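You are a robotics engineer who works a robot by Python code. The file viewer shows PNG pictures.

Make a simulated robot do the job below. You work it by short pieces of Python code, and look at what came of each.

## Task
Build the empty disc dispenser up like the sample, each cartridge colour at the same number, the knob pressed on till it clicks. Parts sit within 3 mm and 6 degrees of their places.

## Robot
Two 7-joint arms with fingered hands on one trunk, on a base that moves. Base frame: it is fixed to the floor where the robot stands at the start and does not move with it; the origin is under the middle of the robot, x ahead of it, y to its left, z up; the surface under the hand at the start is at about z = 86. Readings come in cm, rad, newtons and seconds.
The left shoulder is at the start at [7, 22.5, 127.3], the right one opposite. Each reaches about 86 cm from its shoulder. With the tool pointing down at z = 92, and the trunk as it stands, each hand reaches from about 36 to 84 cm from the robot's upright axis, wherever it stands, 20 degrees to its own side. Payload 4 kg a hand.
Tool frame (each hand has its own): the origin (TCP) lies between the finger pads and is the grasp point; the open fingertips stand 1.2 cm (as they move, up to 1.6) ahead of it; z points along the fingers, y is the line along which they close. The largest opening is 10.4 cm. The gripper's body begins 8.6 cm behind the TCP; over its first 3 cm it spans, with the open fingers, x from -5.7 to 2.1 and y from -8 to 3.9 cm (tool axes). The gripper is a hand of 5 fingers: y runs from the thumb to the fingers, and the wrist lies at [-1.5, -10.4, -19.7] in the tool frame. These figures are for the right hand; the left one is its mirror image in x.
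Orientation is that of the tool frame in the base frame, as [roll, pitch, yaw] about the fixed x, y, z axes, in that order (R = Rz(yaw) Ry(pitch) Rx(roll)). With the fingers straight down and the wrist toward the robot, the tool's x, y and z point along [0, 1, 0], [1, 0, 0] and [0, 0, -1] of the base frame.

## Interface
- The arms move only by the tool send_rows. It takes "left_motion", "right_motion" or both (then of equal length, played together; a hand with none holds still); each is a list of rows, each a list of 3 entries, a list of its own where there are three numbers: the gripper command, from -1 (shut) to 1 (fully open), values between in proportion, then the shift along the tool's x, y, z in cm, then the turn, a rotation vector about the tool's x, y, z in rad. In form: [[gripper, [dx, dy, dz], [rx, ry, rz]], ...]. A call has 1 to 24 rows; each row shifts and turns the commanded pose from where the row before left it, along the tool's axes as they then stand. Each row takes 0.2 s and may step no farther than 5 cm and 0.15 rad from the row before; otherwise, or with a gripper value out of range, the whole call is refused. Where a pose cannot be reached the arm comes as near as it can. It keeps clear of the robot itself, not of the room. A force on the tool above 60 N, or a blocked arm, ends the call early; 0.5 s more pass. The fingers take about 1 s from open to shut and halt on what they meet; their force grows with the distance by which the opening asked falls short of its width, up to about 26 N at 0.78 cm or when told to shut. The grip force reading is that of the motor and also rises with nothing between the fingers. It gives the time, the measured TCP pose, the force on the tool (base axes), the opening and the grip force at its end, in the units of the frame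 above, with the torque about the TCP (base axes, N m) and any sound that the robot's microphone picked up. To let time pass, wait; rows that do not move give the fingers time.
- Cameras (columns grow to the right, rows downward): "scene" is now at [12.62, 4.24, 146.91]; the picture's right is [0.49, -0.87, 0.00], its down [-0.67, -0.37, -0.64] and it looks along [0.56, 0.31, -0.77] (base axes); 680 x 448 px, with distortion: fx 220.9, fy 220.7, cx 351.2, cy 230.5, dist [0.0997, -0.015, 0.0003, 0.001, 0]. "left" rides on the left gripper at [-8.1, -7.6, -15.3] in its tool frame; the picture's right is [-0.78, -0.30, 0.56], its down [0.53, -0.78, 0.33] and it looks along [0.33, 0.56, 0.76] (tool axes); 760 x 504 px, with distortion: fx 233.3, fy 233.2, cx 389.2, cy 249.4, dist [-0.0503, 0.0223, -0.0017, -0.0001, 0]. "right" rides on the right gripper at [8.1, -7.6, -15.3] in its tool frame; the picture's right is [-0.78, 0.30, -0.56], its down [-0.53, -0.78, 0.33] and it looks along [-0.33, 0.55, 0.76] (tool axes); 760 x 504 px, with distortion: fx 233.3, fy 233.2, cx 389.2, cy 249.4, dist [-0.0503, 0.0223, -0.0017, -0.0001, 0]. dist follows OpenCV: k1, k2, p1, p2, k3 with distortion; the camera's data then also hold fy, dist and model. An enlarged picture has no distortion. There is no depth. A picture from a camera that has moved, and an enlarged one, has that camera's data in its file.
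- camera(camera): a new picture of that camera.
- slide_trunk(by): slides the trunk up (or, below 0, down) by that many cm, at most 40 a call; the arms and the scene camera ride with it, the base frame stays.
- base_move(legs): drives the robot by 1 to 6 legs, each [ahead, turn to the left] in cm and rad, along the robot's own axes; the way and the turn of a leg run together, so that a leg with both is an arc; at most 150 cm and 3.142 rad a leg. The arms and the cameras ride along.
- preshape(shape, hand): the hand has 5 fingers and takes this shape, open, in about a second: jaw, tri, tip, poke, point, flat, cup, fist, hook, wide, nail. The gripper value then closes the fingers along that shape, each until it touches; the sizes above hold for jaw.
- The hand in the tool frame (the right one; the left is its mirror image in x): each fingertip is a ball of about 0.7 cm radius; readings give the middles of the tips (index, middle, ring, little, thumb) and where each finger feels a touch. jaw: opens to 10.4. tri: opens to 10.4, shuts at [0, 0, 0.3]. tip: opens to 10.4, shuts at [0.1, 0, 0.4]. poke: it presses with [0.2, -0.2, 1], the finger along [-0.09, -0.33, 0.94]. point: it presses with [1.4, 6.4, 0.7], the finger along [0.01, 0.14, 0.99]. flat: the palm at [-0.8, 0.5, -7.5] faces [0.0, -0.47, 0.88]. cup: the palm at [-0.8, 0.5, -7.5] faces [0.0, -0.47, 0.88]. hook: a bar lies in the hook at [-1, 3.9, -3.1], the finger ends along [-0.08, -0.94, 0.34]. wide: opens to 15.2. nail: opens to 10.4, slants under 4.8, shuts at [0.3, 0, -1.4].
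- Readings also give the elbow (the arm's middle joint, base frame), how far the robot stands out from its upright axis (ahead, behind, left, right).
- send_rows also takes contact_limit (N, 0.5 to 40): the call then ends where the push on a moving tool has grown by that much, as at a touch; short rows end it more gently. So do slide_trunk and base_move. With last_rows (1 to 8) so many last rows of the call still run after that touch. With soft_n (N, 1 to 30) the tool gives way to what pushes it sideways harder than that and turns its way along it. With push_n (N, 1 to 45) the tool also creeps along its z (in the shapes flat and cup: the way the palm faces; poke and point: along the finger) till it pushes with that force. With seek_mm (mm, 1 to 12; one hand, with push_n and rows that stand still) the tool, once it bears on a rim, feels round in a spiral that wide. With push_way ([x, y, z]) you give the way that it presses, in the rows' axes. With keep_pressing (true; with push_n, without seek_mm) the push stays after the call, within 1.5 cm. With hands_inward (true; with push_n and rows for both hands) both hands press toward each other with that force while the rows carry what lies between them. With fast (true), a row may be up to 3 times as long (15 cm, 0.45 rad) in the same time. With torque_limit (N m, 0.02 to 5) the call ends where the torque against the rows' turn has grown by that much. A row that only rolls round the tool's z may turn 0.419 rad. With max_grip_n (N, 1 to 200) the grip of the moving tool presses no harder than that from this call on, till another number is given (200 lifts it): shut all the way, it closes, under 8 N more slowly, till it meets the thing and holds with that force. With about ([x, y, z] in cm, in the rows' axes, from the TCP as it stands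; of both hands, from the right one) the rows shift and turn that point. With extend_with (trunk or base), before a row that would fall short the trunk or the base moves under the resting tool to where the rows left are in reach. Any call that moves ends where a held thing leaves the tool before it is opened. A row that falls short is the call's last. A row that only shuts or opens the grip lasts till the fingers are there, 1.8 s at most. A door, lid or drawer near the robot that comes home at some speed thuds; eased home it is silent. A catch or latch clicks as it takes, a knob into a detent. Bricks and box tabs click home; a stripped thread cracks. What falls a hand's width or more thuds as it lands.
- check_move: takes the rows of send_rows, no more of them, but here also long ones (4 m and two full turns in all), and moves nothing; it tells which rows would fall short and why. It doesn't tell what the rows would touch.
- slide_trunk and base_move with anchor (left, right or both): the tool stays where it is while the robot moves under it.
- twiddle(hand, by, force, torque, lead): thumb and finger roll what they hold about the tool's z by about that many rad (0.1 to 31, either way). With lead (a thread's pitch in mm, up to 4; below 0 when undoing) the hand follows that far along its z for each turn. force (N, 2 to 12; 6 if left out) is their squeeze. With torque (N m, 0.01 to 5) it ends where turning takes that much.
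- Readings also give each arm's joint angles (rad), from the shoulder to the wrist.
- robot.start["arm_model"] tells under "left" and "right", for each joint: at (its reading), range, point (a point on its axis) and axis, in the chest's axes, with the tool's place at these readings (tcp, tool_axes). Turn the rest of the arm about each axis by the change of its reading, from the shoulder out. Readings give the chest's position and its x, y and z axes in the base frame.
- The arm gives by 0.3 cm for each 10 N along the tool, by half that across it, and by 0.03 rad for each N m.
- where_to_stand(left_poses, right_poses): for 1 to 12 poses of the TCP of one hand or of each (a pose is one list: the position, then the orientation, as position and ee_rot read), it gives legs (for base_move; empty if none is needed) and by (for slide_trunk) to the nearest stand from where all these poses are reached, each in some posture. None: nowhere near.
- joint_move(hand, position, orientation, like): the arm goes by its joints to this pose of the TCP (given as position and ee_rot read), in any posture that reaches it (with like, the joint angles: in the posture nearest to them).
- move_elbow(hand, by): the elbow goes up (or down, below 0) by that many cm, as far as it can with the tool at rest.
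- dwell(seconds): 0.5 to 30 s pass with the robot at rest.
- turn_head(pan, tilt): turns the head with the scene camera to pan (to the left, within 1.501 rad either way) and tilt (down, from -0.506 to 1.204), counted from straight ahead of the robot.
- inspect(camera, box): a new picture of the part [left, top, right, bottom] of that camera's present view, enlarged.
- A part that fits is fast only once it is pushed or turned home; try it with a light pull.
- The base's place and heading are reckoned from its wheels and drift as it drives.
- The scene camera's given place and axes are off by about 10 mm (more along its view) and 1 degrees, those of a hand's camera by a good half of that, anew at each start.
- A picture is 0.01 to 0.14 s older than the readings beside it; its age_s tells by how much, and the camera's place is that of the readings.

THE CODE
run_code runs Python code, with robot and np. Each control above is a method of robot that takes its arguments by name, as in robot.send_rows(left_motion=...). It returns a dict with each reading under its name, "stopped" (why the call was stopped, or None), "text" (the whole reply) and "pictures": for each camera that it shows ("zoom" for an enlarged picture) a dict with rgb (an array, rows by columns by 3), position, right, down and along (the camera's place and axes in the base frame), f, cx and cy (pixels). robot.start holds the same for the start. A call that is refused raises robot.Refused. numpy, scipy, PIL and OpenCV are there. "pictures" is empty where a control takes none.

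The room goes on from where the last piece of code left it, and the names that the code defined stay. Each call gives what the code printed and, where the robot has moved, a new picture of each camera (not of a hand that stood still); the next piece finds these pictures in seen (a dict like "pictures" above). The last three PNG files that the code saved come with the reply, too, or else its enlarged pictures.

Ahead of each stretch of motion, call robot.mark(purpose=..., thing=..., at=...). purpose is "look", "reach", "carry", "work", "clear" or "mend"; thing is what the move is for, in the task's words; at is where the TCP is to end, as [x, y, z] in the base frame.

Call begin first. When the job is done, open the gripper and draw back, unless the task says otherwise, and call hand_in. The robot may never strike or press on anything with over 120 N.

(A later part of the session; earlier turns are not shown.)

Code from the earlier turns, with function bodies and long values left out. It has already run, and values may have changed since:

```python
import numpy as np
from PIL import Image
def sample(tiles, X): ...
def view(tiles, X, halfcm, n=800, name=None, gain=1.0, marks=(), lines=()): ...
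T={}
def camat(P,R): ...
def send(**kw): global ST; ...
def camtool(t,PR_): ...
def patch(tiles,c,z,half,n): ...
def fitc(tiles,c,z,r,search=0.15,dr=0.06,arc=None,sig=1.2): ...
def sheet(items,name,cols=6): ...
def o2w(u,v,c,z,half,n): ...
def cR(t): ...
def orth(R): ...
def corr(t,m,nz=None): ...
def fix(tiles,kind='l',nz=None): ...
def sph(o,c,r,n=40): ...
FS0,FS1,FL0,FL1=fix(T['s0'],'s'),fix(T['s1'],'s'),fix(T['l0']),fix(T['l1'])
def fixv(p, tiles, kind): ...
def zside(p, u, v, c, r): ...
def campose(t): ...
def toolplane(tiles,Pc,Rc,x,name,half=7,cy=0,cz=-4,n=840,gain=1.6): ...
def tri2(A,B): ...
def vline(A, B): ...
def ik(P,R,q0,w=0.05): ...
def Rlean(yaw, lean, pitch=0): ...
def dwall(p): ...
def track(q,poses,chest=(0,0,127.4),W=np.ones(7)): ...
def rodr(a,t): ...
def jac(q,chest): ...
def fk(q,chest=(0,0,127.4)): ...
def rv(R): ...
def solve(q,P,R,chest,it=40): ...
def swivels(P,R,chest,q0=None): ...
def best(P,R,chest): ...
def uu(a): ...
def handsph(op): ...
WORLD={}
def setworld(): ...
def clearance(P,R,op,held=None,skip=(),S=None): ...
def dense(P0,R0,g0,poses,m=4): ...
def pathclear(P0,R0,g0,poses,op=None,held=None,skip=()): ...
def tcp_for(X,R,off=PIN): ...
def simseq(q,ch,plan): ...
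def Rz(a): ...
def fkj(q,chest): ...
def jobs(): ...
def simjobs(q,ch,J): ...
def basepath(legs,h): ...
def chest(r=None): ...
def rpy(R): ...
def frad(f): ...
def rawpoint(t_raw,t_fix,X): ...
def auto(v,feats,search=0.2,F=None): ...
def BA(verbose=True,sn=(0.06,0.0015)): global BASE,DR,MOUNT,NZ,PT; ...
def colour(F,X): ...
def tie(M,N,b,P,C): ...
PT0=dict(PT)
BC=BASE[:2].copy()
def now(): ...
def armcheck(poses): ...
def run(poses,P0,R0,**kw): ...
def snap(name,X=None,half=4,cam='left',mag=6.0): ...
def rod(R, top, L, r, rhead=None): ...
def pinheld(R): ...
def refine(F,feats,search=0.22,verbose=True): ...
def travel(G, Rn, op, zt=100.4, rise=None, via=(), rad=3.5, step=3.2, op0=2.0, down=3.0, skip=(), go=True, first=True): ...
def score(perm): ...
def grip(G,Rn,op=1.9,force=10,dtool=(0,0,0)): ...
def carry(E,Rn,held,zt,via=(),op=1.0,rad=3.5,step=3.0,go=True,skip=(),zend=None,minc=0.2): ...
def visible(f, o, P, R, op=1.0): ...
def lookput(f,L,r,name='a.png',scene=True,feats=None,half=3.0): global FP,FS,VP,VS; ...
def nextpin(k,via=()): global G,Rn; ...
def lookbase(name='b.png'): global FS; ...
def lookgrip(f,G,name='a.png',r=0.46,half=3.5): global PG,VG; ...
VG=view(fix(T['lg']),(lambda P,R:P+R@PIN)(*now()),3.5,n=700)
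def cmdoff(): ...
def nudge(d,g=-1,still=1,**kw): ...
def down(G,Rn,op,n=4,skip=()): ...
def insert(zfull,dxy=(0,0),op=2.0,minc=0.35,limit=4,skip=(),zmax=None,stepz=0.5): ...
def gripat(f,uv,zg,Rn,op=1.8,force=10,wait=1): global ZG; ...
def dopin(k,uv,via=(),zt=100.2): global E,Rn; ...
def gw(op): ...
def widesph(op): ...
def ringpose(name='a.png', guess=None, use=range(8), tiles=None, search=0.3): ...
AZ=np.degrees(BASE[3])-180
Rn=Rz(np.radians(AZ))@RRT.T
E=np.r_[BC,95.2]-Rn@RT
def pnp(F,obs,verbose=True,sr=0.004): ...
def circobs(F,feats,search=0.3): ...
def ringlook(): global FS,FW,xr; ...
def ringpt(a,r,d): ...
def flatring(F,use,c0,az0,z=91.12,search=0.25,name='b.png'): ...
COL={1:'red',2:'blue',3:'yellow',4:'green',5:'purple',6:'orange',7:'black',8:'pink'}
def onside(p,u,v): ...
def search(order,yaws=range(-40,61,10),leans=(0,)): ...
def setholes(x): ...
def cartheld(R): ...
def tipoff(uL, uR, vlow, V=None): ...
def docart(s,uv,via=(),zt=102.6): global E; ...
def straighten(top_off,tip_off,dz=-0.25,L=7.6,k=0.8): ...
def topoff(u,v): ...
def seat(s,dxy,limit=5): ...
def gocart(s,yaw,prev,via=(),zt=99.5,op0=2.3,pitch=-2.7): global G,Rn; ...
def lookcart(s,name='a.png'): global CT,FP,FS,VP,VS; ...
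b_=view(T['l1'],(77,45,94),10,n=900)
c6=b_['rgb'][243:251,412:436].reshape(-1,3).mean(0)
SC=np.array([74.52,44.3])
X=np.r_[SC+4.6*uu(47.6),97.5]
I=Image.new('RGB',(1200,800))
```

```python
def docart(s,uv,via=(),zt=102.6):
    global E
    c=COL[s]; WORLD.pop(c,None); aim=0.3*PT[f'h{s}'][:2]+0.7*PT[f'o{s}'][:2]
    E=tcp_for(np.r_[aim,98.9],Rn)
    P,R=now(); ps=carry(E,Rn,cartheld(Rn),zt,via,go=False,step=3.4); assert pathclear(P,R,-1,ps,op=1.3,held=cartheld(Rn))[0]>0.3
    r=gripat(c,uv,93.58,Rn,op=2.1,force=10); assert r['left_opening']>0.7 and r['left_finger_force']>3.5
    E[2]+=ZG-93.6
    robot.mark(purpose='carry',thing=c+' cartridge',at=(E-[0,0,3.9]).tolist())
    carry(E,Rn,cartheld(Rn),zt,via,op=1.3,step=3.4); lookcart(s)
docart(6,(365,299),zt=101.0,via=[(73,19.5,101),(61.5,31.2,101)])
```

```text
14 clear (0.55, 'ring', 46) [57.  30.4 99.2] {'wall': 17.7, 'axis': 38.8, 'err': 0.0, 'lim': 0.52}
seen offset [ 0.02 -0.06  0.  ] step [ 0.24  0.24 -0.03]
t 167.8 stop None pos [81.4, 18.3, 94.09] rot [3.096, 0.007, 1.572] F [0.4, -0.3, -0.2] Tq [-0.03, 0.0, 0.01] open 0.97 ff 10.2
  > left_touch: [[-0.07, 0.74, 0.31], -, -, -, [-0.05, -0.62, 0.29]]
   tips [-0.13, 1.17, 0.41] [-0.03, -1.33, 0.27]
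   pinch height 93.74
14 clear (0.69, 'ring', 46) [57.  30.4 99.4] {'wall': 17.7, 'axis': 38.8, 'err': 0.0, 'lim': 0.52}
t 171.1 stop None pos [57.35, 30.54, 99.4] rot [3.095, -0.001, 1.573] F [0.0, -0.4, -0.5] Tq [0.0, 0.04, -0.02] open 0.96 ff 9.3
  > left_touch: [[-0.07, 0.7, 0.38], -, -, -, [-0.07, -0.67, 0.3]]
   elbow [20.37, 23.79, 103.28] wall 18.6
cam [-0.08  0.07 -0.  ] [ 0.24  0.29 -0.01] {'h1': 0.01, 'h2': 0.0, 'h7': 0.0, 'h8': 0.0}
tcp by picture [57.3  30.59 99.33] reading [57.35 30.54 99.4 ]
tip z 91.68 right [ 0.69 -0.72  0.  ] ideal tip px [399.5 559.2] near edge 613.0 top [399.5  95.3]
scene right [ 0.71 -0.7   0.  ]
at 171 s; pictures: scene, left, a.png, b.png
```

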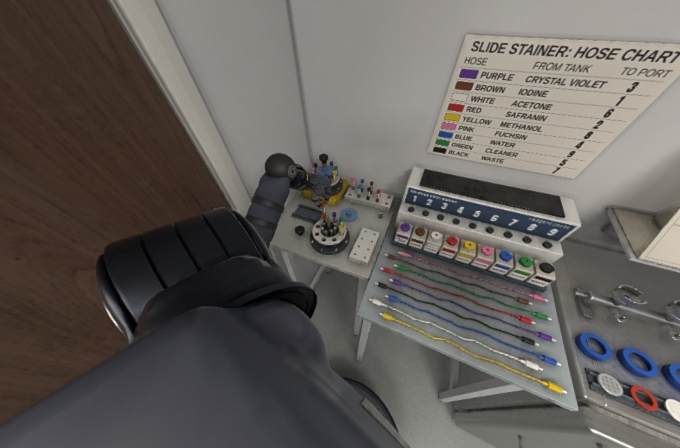

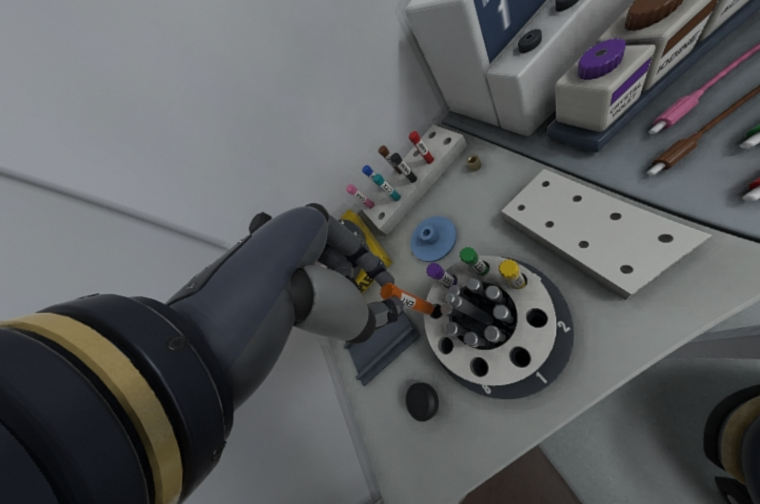

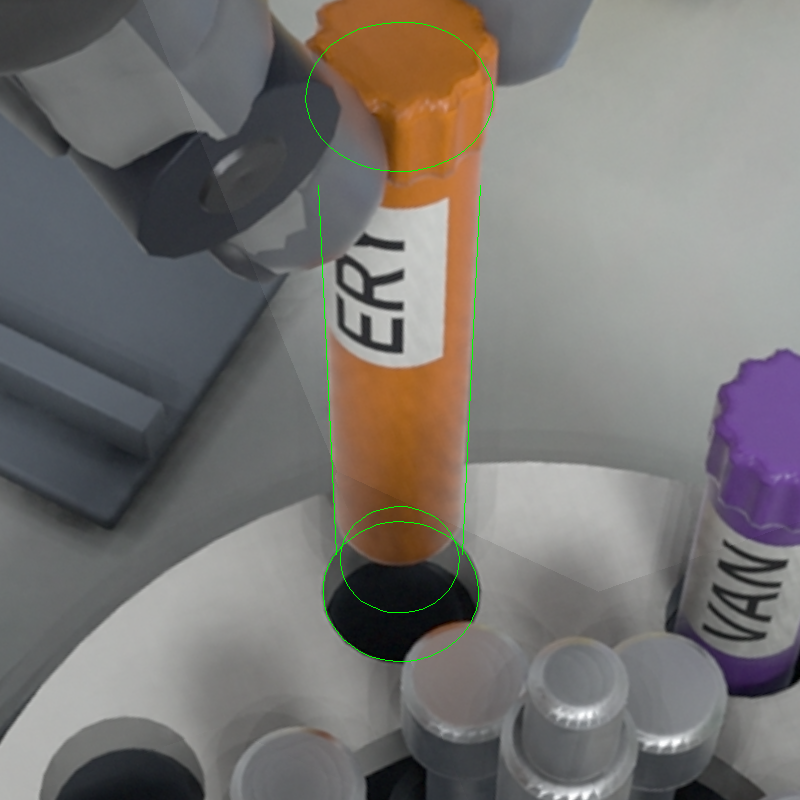

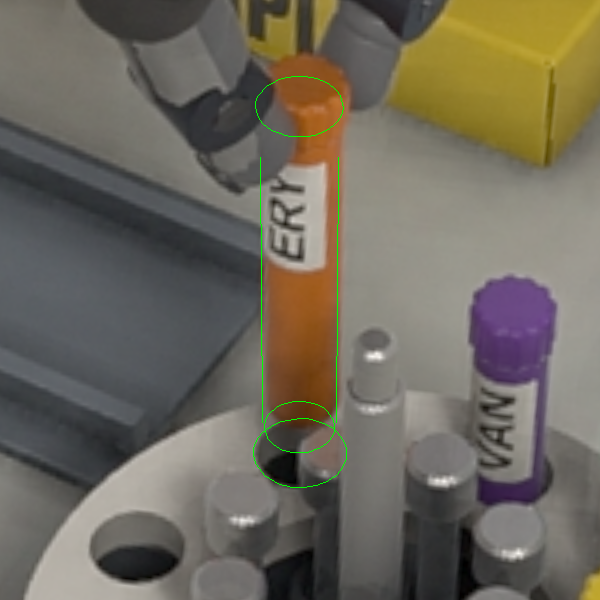

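```python
r=seat(6,(-0.26,-0.24),limit=4)
if r['stopped'] is None: gocart(7,50,6,zt=100.5)
```

```text
down to 95.41 (1.17, 'pin6', 8)
t 173.5 stop None pos [56.87, 30.3, 95.51] rot [3.098, -0.002, 1.573] F [-0.3, 0.4, 0.1] Tq [0.0, 0.01, 0.03] open 0.96 ff 10.8
  > left_touch: [[-0.06, 0.72, 0.45], -, -, -, [0.01, -0.64, 0.35]]
   elbow [18.33, 22.34, 102.62] wall 19.5
15 clear (0.46, 'black', 8) [79.  25.9 94.2] {'wall': 18.8, 'axis': 36.8, 'err': 0.0, 'lim': 0.52}
t 177.8 stop None pos [78.78, 26.01, 93.8] rot [3.09, -0.002, 2.441] F [-0.3, 0.0, -0.3] Tq [-0.01, 0.03, -0.02] open 2.51 ff 0.0
   elbow [40.49, 13.63, 107.39] wall 33.5
at [78.99 25.98 93.84] [78.78 26.01 93.8 ] want [79.03 25.89 93.95] diff(tool) [-0.09 -0.03 -0.11] rot [ 5.56 -0.85 -3.83]
expected at px [364.3  329.78]
at 178 s; pictures: scene, left, a.png, b.png
```

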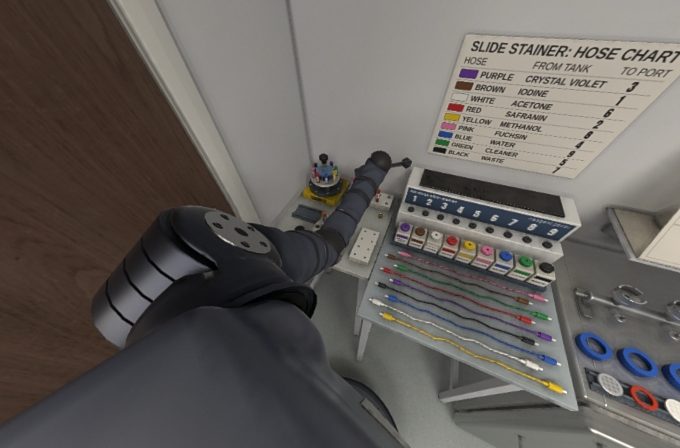

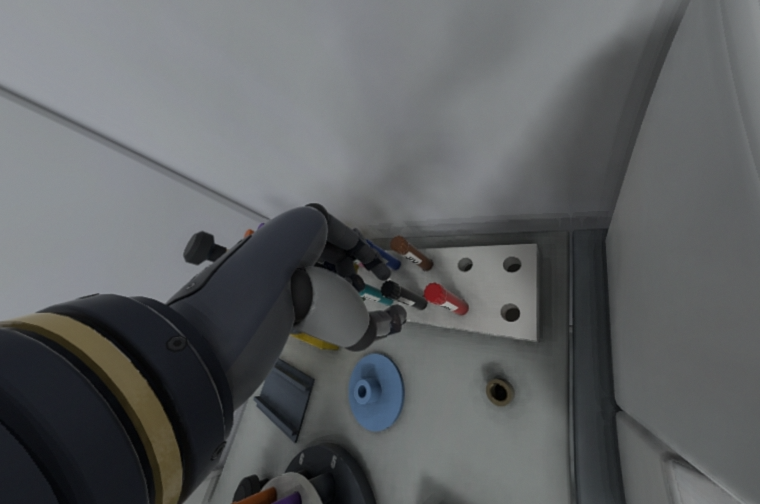

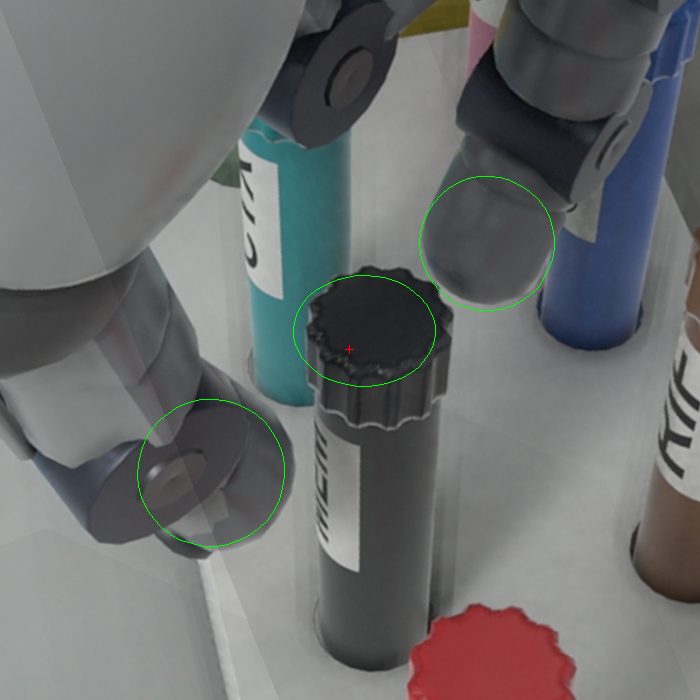

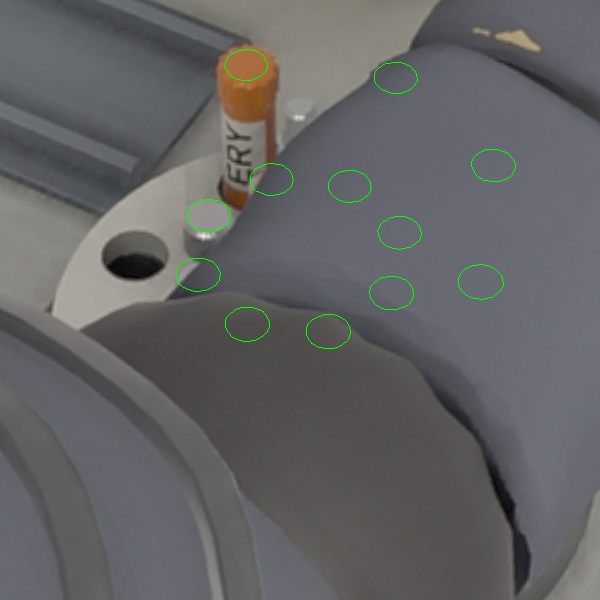

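```python
docart(7,(380,322),zt=101.0,via=[(72,26,101),(59,33.4,101),(54.5,33.0,100.8)])
```

```text
14 clear (0.55, 'ring', 46) [53.5 30.8 99.2] {'wall': 25.0, 'axis': 31.8, 'err': 0.01, 'lim': 0.31}
seen offset [0.1  0.09 0.  ] step [-0.11  0.09 -0.11]
t 179.3 stop None pos [79.02, 25.99, 94.06] rot [3.101, -0.002, 2.441] F [-0.4, 0.3, 0.3] Tq [0.02, 0.01, 0.01] open 1.28 ff 8.2
  > left_touch: [[-0.3, 0.59, 0.28], -, -, -, [-0.14, -0.82, 0.13]]
   tips [-0.11, 0.98, 0.39] [-0.02, -1.31, 0.23]
   pinch height 93.66
14 clear (0.61, 'ring', 46) [53.5 30.8 99.3] {'wall': 25.0, 'axis': 31.8, 'err': 0.01, 'lim': 0.31}
t 182.5 stop None pos [53.49, 30.8, 99.35] rot [3.097, -0.002, 2.45] F [-0.3, -0.5, 0.4] Tq [0.0, -0.01, 0.03] open 1.15 ff 4.6
  > left_touch: [[-0.14, 0.54, 0.43], -, -, -, [-0.14, -0.81, 0.26]]
   elbow [21.18, 15.84, 100.31] wall 26.5
cam [-0.01  0.02  0.07] [ 0.33 -0.37  0.65] {'h1': 0.0, 'h2': 0.0, 'h8': 0.01, 'cart5': 0.03, 'cart4': 0.05, 'cart3': 0.04, 'cart6': 0.02}
tcp by picture [53.53 30.67 99.36] reading [53.49 30.8  99.35]
tip z 91.75 right [ 1.    0.07 -0.  ] ideal tip px [399.5 564. ] near edge 617.0 top [399.5   88.02]
scene right [ 0.75 -0.66  0.  ]
at 183 s; pictures: scene, left, a.png, b.png
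```

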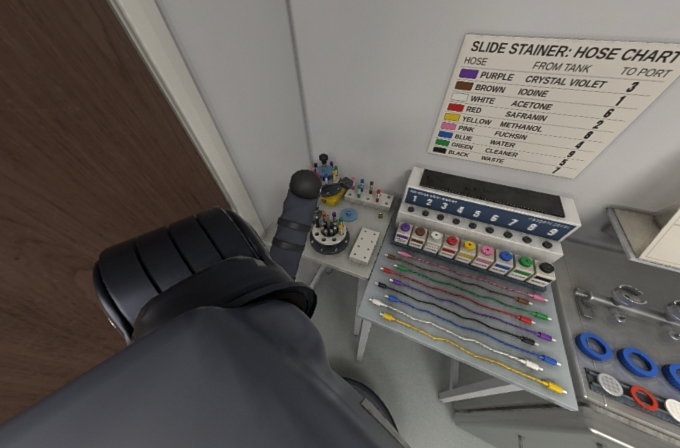

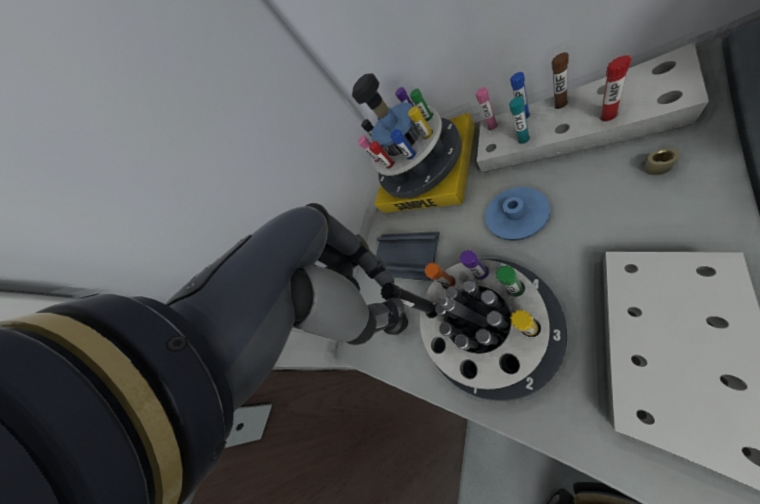

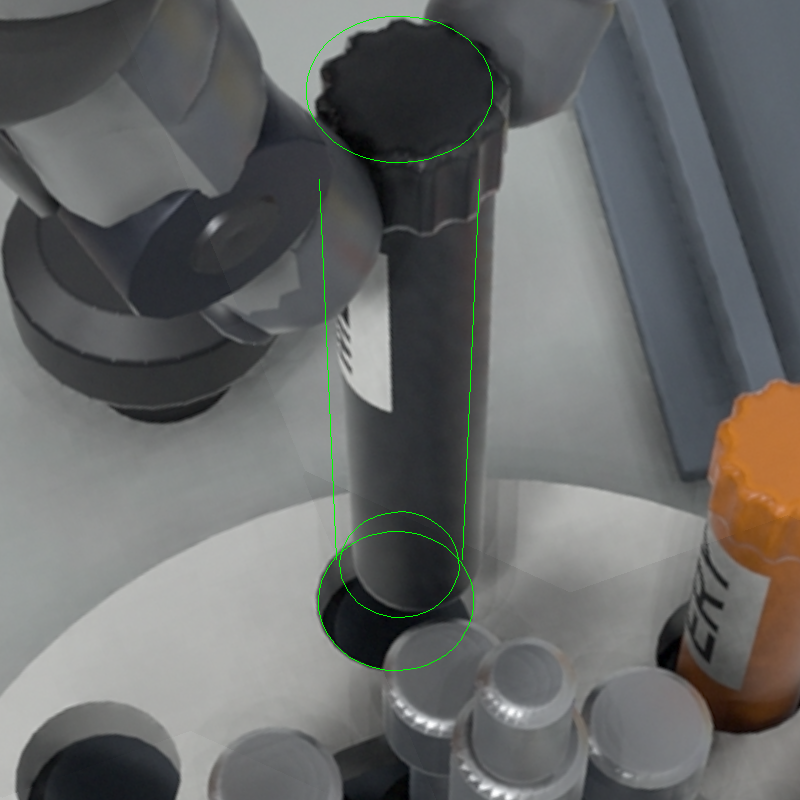

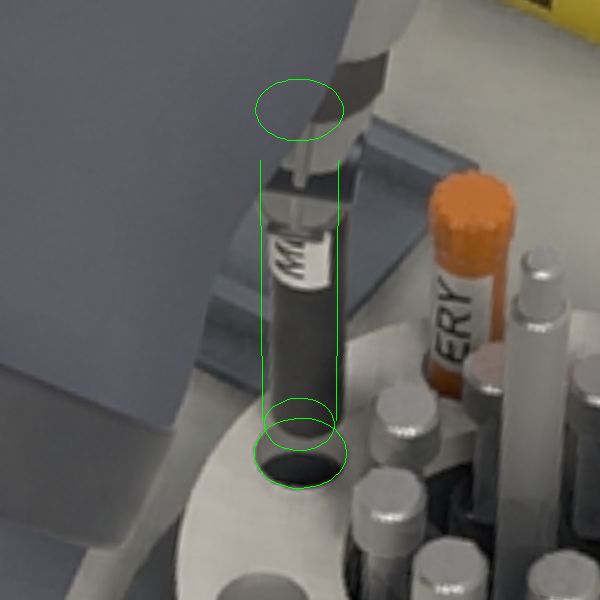

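```python
r=seat(7,(-0.11,0.0),limit=4)
if r['stopped'] is None:
    WORLD['cart7']=(*PT['o7'][:2],0.72,86,95.27); search([2,1,8],yaws=range(-30,66,5)); search([8,2,1],yaws=range(-30,66,5)); search([2,8,1],yaws=range(-30,66,5)); del WORLD['cart7']
```

```text
down to 95.33 (1.02, 'pin8', 8)
t 185.0 stop None pos [53.5, 30.85, 95.33] rot [3.097, 0.0, 2.45] F [0.1, 1.6, -0.8] Tq [0.02, 0.0, -0.01] open 1.16 ff 4.7
  > left_touch: [[-0.17, 0.53, 0.4], -, -, -, [-0.16, -0.83, 0.3]]
   elbow [18.29, 16.21, 100.62] wall 25.4
2 blue [(-30, 0, 1.32, 0.33), (20, 0, 0.28, 0.37), (25, 0, 0.32, 0.59), (30, 0, 0.39, 0.52), (35, 0, 0.5, 0.49), (40, 0, 0.63, 0.49)]
1 red [(-25, 0, 3.65, 0.37), (-20, 0, 3.51, 0.59), (-15, 0, 3.37, 0.52), (-10, 0, 3.26, 0.49), (-5, 0, 3.17, 0.49), (40, 0, 1.25, 0.46), (45, 0, 1.25, 0.79), (50, 0, 1.25, 0.9), (55, 0, 1.25, 0.97), (60, 0, 1.25, 1.05), (65, 0, 1.25, 1.14)]
8 pink [(-5, 0, 2.68, 0.46), (0, 0, 2.43, 0.79), (5, 0, 2.21, 0.64), (10, 0, 2.02, 0.48), (15, 0, 1.86, 0.33), (60, 0, 0.89, 0.34), (65, 0, 0.98, 0.38)]
8 pink [(-5, 0, 2.32, 0.46), (0, 0, 2.43, 0.79), (5, 0, 2.21, 0.64), (10, 0, 2.02, 0.48), (15, 0, 1.86, 0.33), (60, 0, 0.89, 0.34), (65, 0, 0.98, 0.49)]
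2 blue [(-30, 0, 1.32, 0.33), (20, 0, 0.28, 0.37), (25, 0, 0.32, 0.59), (30, 0, 0.39, 0.52), (35, 0, 0.5, 0.49), (40, 0, 0.63, 0.49)]
1 red [(-25, 0, 3.65, 0.37), (-20, 0, 3.51, 0.59), (-15, 0, 3.37, 0.52), (-10, 0, 3.26, 0.49), (-5, 0, 3.17, 0.49), (40, 0, 1.25, 0.46), (45, 0, 1.25, 0.79), (50, 0, 1.25, 0.64), (55, 0, 1.25, 0.48), (60, 0, 1.25, 0.33)]
2 blue [(-30, 0, 1.32, 0.33), (20, 0, 0.28, 0.37), (25, 0, 0.32, 0.59), (30, 0, 0.39, 0.52), (35, 0, 0.5, 0.49), (40, 0, 0.63, 0.49)]
8 pink [(-5, 0, 2.68, 0.46), (0, 0, 2.43, 0.79), (5, 0, 2.21, 0.64), (10, 0, 2.02, 0.48), (15, 0, 1.86, 0.33), (60, 0, 0.89, 0.34), (65, 0, 0.98, 0.49)]
1 red [(-25, 0, 3.65, 0.37), (-20, 0, 3.51, 0.59), (-15, 0, 3.37, 0.52), (-10, 0, 3.26, 0.49), (-5, 0, 3.17, 0.49), (40, 0, 1.25, 0.46), (45, 0, 1.25, 0.79), (50, 0, 1.25, 0.64), (55, 0, 1.25, 0.48), (60, 0, 1.25, 0.33)]
at 185 s; pictures: scene, left
```

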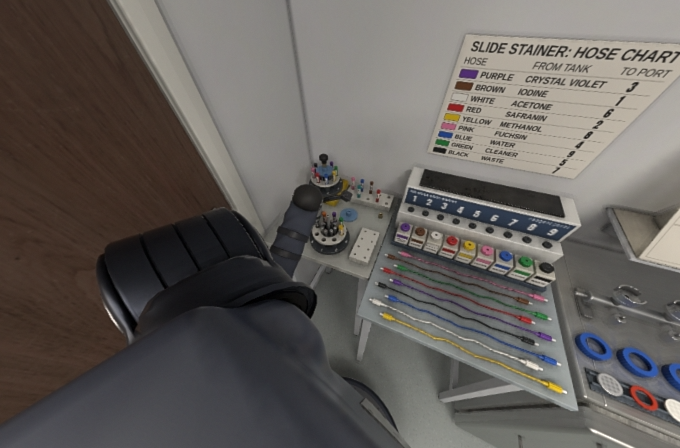

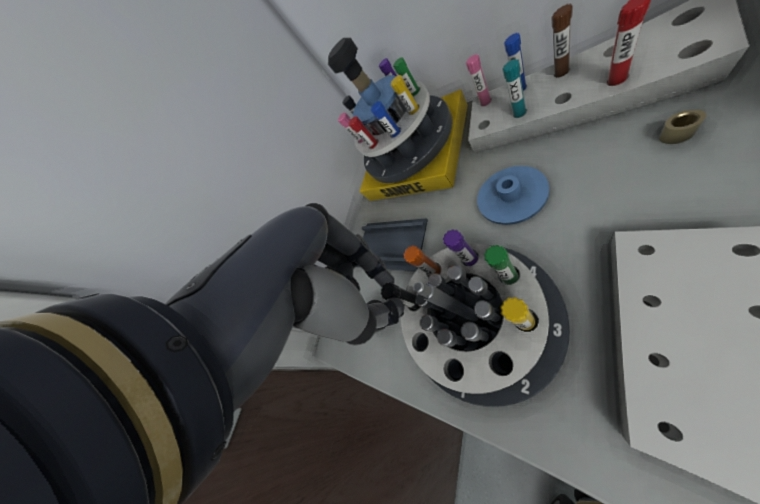

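```python
gocart(2,40,7,zt=100.5)
```

```text
15 clear (0.46, 'blue', 8) [81.7 30.9 94.3] {'wall': 24.6, 'axis': 30.9, 'err': 0.01, 'lim': 0.32}
t 189.1 stop None pos [81.58, 30.74, 93.99] rot [3.09, -0.005, 2.267] F [1.0, -0.1, 0.3] Tq [0.0, -0.01, 0.0] open 2.56 ff 0.1
   elbow [41.57, 17.29, 110.45] wall 30.3
at [81.62 30.93 93.84] [81.58 30.74 93.99] want [81.69 30.91 93.95] diff(tool) [-0.06  0.04 -0.11] rot [ 4.13 -2.61 -0.99]
expected at px [367.72 323.83]
at 189 s; pictures: scene, left, a.png, b.png
```

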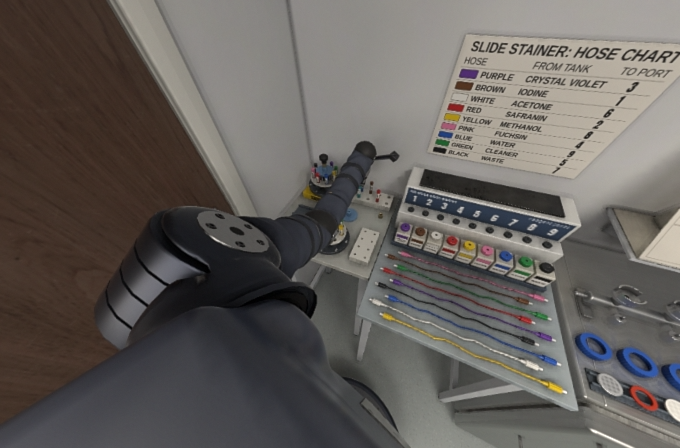

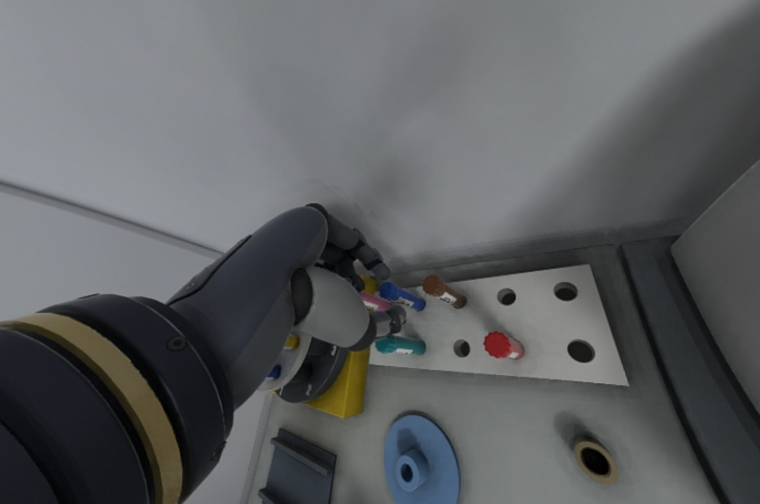

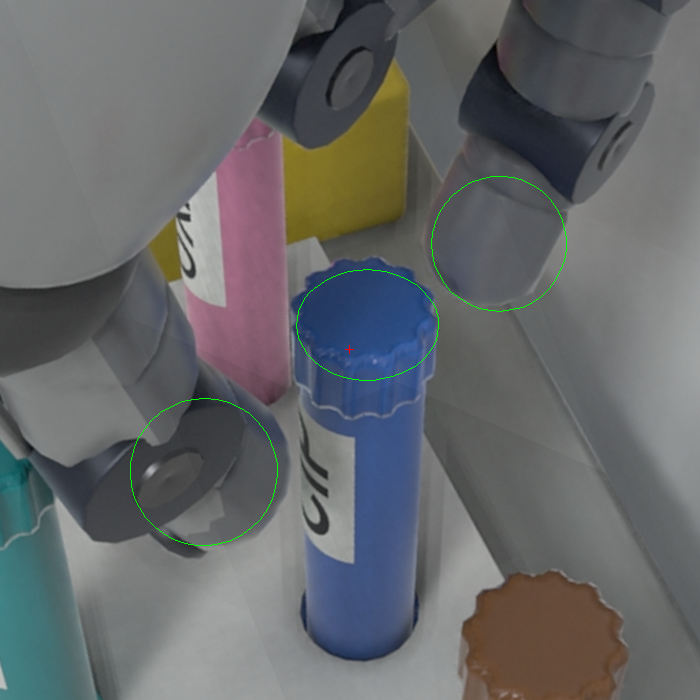

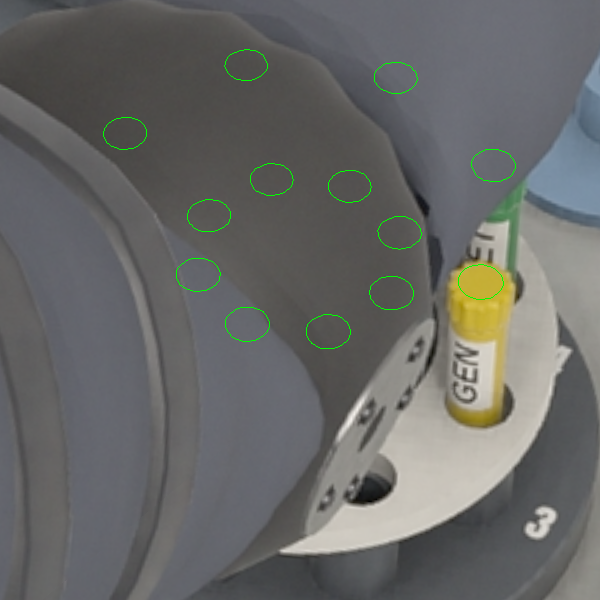

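```python
del I
print({k:np.round(v,1).tolist() for k,v in WORLD.items() if k[:2] not in ('st','sl','pi') or k=='pink'})
Wb=WORLD.pop('blue',None)
aim=0.3*PT['h2'][:2]+0.7*PT['o2'][:2]; E_=tcp_for(np.r_[aim,98.9],Rn)
for zt,via in [(103.2,[]),(103.2,[(64,20,103.2),(55,19,102)]),(103.2,[(60,19.5,103.2)]),(103.8,[]),(104,[])]:
    carry(E_,Rn,cartheld(Rn),zt,via,op=1.3,go=False,step=3.4)
if Wb: WORLD['blue']=Wb
```

```text
{'shaft': [54.7, 26.3, 0.4, 86.0, 97.7], 'base': [54.7, 26.3, 7.2, 86.0, 87.6], 'o1': [50.3, 25.2, 1.0, 86.0, 90.4], 'i1': [52.4, 25.7, 0.7, 86.0, 90.0], 'o2': [52.4, 22.4, 1.0, 86.0, 90.4], 'i2': [53.5, 24.3, 0.7, 86.0, 90.0], 'o3': [55.9, 21.9, 1.0, 86.0, 90.4], 'i3': [55.4, 24.0, 0.7, 86.0, 90.0], 'o4': [58.7, 24.0, 1.0, 86.0, 90.4], 'i4': [56.8, 25.1, 0.7, 86.0, 90.0], 'o5': [59.2, 27.5, 1.0, 86.0, 90.4], 'i5': [57.1, 27.0, 0.7, 86.0, 90.0], 'o6': [57.1, 30.3, 1.0, 86.0, 90.4], 'i6': [55.9, 28.4, 0.7, 86.0, 90.0], 'o7': [53.6, 30.8, 1.0, 86.0, 90.4], 'i7': [54.1, 28.7, 0.7, 86.0, 90.0], 'o8': [50.8, 28.7, 1.0, 86.0, 90.4], 'i8': [52.7, 27.6, 0.7, 86.0, 90.0], 'blue': [81.8, 30.8, 0.7, 86.0, 94.0], 'brown': [82.9, 27.0, 0.7, 86.0, 94.0], 'pink': [80.6, 34.7, 0.7, 86.0, 94.0], 'red': [80.3, 22.0, 0.7, 86.0, 94.0], 'teal': [78.0, 29.7, 0.7, 86.0, 94.0], 'plate': [68.6, 28.0, 3.6, 86.0, 86.5], 'hub': [68.6, 28.0, 1.1, 86.0, 88.4], 'brass': [75.5, 17.1, 0.8, 86.0, 87.8], 'knob': [50.0, 36.6, 1.8, 86.0, 89.2], 'sbase': [74.4, 44.5, 7.2, 86.0, 90.5], 'sring': [74.4, 44.5, 6.0, 86.0, 94.0], 'scart': [74.4, 44.5, 5.4, 86.0, 98.2], 'sknob': [74.4, 44.5, 1.9, 86.0, 103.5], 'bottle0': [68.5, 5.5, 3.5, 86.0, 95.0], 'bottle1': [70.0, 0.5, 3.5, 86.0, 95.0], 'bottle2': [71.5, -4.5, 3.5, 86.0, 95.0], 'ring': [54.7, 26.3, 6.0, 86.0, 91.2], 'cart5': [59.2, 27.5, 0.7,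 86.0, 95.3], 'cart4': [58.7, 24.0, 0.7, 86.0, 95.3], 'cart3': [55.9, 21.9, 0.7, 86.0, 95.3], 'cart6': [57.1, 30.3, 0.7, 86.0, 95.3], 'cart7': [53.6, 30.8, 0.7, 86.0, 95.3]}
16 clear (0.38, 'cart4', 46) [ 59.3  24.4 103.2] {'wall': 26.4, 'axis': 29.5, 'err': 0.01, 'lim': 0.14}
18 clear (0.55, 'ring', 46) [52.4 22.4 99.2] {'wall': 26.1, 'axis': 29.7, 'err': 0.01, 'lim': 0.13}
17 clear (0.34, 'cart3', 46) [ 55.6  21.2 103.2] {'wall': 26.3, 'axis': 29.6, 'err': 0.01, 'lim': 0.13}
17 clear (0.55, 'ring', 46) [52.4 22.4 99.2] {'wall': 26.4, 'axis': 29.4, 'err': 0.01, 'lim': 0.13}
17 clear (0.55, 'ring', 46) [52.4 22.4 99.2] {'wall': 26.4, 'axis': 29.4, 'err': 0.01, 'lim': 0.13}
at 189 s; pictures: none, as the robot has not moved
```

```python
docart(2,(365,313),zt=104.3)
```

```text
17 clear (0.55, 'ring', 46) [52.4 22.4 99.2] {'wall': 26.4, 'axis': 29.3, 'err': 0.01, 'lim': 0.13}
seen offset [-0.05  0.22  0.  ] step [0.14 0.14 0.01]
t 191.0 stop None pos [81.67, 31.0, 94.01] rot [3.092, -0.003, 2.269] F [0.9, -0.7, -0.2] Tq [0.0, 0.01, -0.03] open 0.79 ff 10.4
  > left_touch: [[-0.11, 0.68, 0.44], -, -, -, [-0.02, -0.53, 0.3]]
   tips [-0.07, 1.26, 0.39] [0.01, -1.19, 0.25]
   pinch height 93.66
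17 clear (0.61, 'ring', 46) [52.4 22.4 99.3] {'wall': 26.4, 'axis': 29.4, 'err': 0.01, 'lim': 0.13}
t 194.8 stop None pos [52.3, 22.64, 99.29] rot [3.103, 0.0, 2.268] F [0.6, 0.1, -0.4] Tq [-0.04, 0.04, 0.02] open 0.9 ff 10.3
  > left_touch: [[-0.04, 0.73, 0.41], -, -, -, [-0.05, -0.72, 0.34]]
   elbow [17.38, 17.27, 100.45] wall 24.1
cam [0.01 0.03 0.08] [ 0.1  -0.51  1.  ] {'h1': 0.03, 'cart5': 0.03, 'cart4': 0.03, 'cart3': 0.03}
tcp by picture [52.37 22.56 99.25] reading [52.3  22.64 99.29]
tip z 91.66 right [ 0.99 -0.11  0.  ] ideal tip px [399.5  560.06] near edge 614.0 top [399.5   94.03]
scene right [ 0.67 -0.74  0.  ]
at 195 s; pictures: scene, left, a.png, b.png
```

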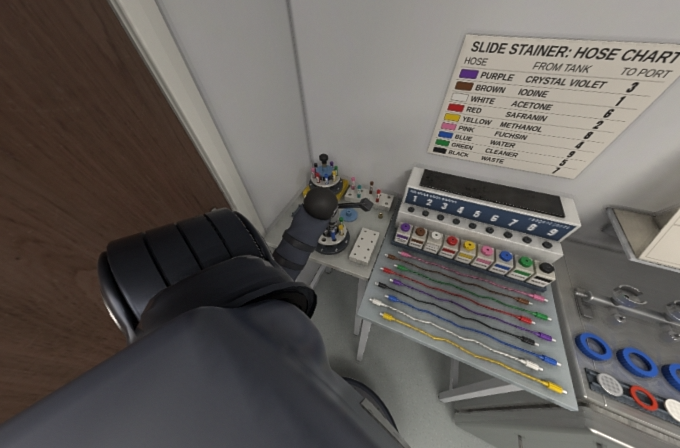

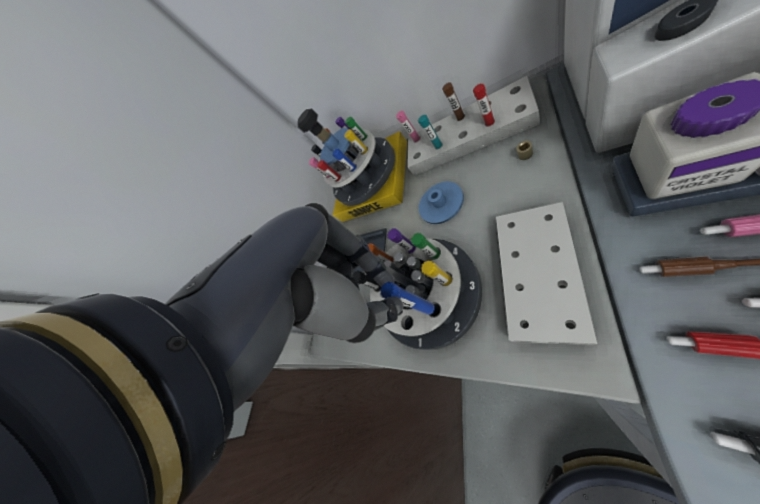

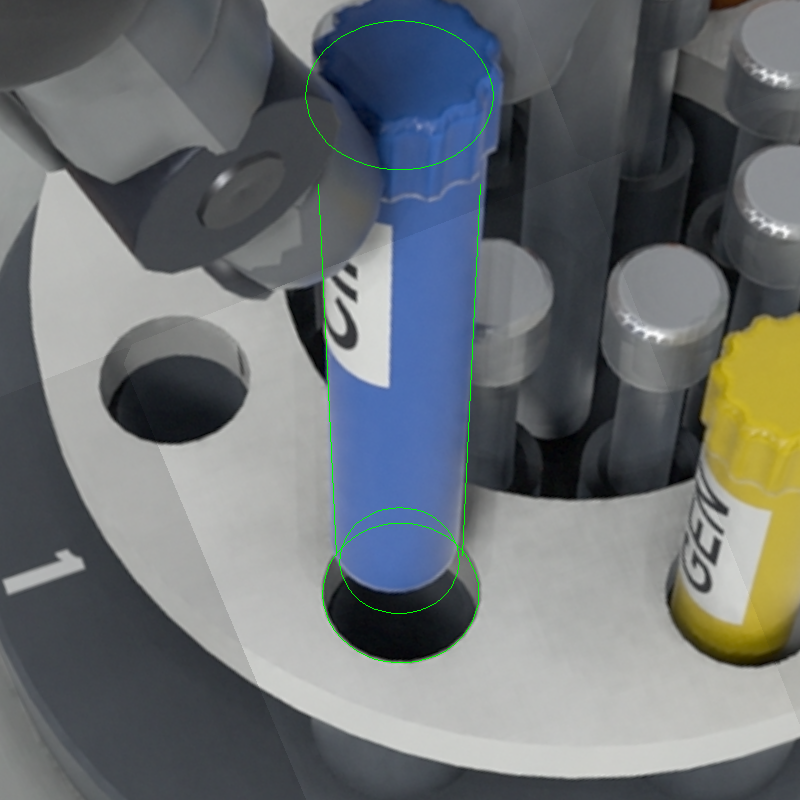

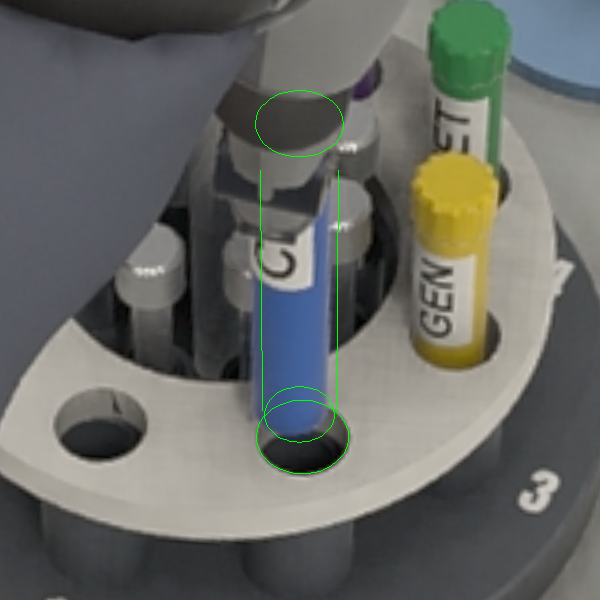

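```python
r=seat(2,(0.0,-0.17),limit=4)
```

```text
down to 95.33 (0.56, 'stub', 4)
t 197.3 stop None pos [52.34, 22.4, 95.49] rot [3.099, -0.001, 2.268] F [-1.1, 0.2, 0.0] Tq [0.01, -0.03, 0.02] open 0.9 ff 9.8
  > left_touch: [[-0.21, 0.69, 0.39], -, -, -, [-0.13, -0.65, 0.29]]
   elbow [15.27, 15.8, 100.08] wall 25.0
at 197 s; pictures: scene, left
```

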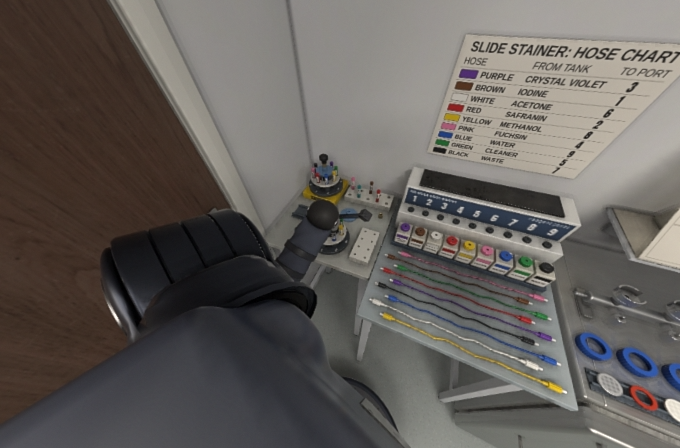

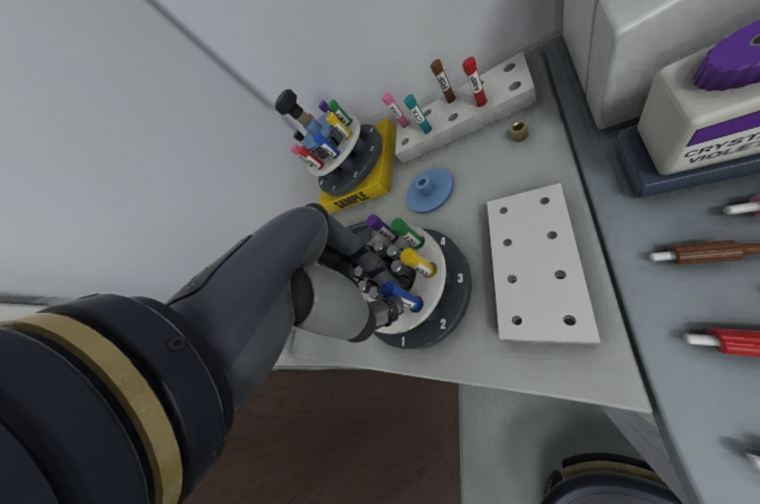

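```python
WORLD['cart2']=(*PT['o2'][:2],0.72,86,95.27)
for yw in (30,40,50,60):
    R_=Rlean(yw,0,-2.7); print(yw,clearance(tcp_for(np.r_[PT['o1'][:2],95.0],R_),R_,2.3),clearance(tcp_for(np.r_[PT['red'][:2],93.6],R_),R_,2.5))
WORLD.pop('cart2')
gocart(1,50,2,zt=100.5)
```

```text
30 (-0.11, 'stub', 4) (0.46, 'red', 8)
40 (0.48, 'stub', 4) (0.46, 'red', 8)
50 (0.89, 'pin1', 0) (0.46, 'red', 8)
60 (1.05, 'pin1', 0) (0.46, 'red', 8)
14 clear (0.46, 'red', 8) [80.2 22.1 94.3] {'wall': 24.6, 'axis': 29.7, 'err': 0.01, 'lim': 0.18}
t 201.3 stop None pos [80.13, 22.02, 94.02] rot [3.095, 0.001, 2.443] F [0.6, 1.4, -0.6] Tq [0.0, 0.02, 0.01] open 2.26 ff 0.1
   elbow [41.21, 13.19, 108.34] wall 34.1
at [80.1  22.   94.03] [80.13 22.02 94.02] want [80.17 22.06 93.95] diff(tool) [-0.02  0.09  0.08] rot [1.25 1.71 1.93]
expected at px [367.94 330.48]
at 201 s; pictures: scene, left, a.png, b.png
```

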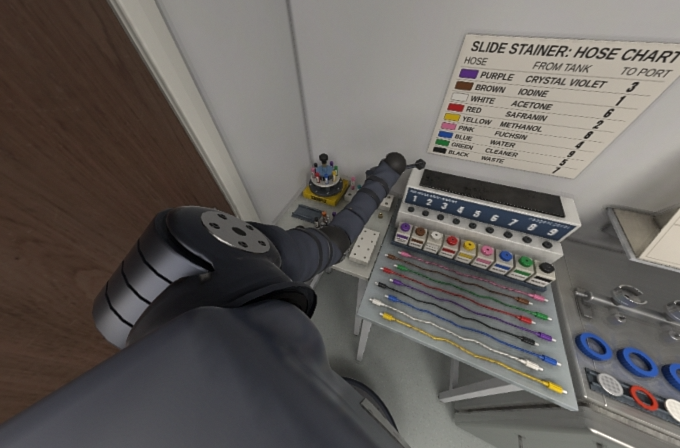

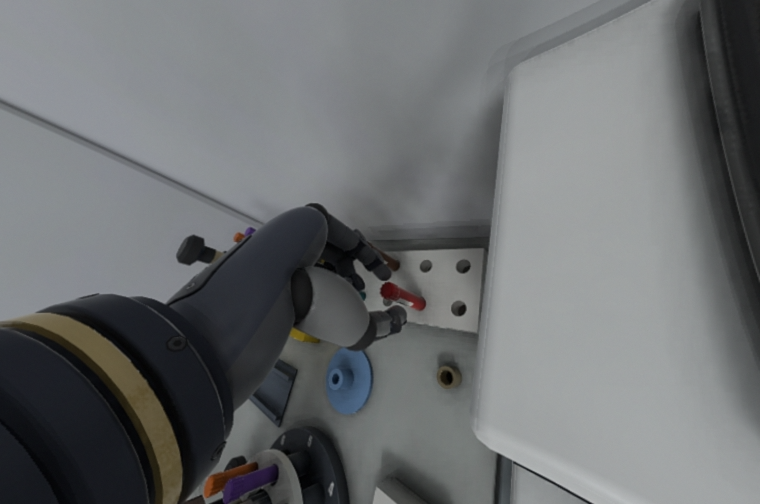

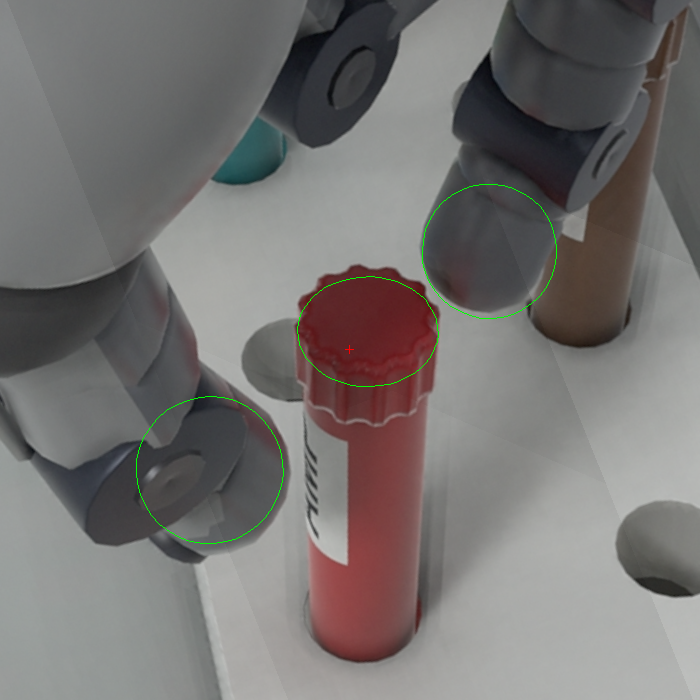

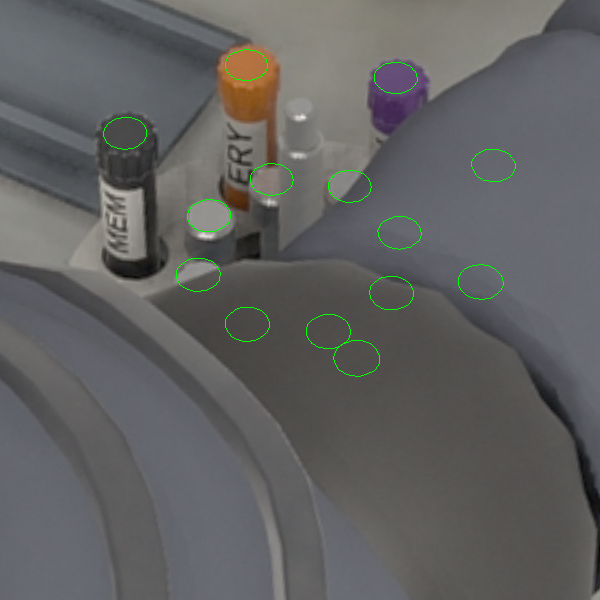

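```python
docart(1,(368,320),zt=104.4)
```

```text
17 clear (0.53, 'shaft', 46) [ 54.5  24.7 104.4] {'wall': 25.3, 'axis': 29.7, 'err': 0.01, 'lim': 0.08}
seen offset [-0.06  0.12  0.  ] step [0.11 0.14 0.1 ]
t 203.0 stop None pos [80.11, 22.16, 94.1] rot [3.095, 0.001, 2.443] F [0.1, -0.9, -0.7] Tq [0.01, 0.01, 0.0] open 0.77 ff 10.4
  > left_touch: [[-0.25, 0.5, 0.36], -, -, -, [-0.11, -0.88, 0.28]]
   tips [-0.12, 0.9, 0.41] [0.0, -1.34, 0.24]
   pinch height 93.74
17 clear (0.51, 'shaft', 46) [ 54.6  24.7 104.4] {'wall': 25.3, 'axis': 29.7, 'err': 0.01, 'lim': 0.08}
t 206.8 stop None pos [50.2, 25.4, 99.33] rot [3.099, 0.003, 2.442] F [-0.1, -0.1, 0.4] Tq [0.02, -0.08, -0.02] open 0.6 ff 9.6
  > left_touch: [[-0.2, 0.61, 0.42], -, -, -, [-0.23, -0.84, 0.36]]
   elbow [16.72, 16.33, 100.28] wall 24.9
cam [ 0.2  -0.08  0.19] [-0.28 -0.31  1.18] {'h8': 0.05, 'cart5': 0.04, 'cart4': 0.03, 'cart3': 0.03, 'cart6': 0.01, 'cart7': 0.01, 'cart2': 0.05}
tcp by picture [50.31 25.31 99.4 ] reading [50.2  25.4  99.33]
tip z 91.68 right [ 1.    0.07 -0.  ] ideal tip px [399.5  559.53] near edge 613.0 top [399.5   95.42]
scene right [ 0.73 -0.69  0.  ]
at 207 s; pictures: scene, left, a.png, b.png
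```

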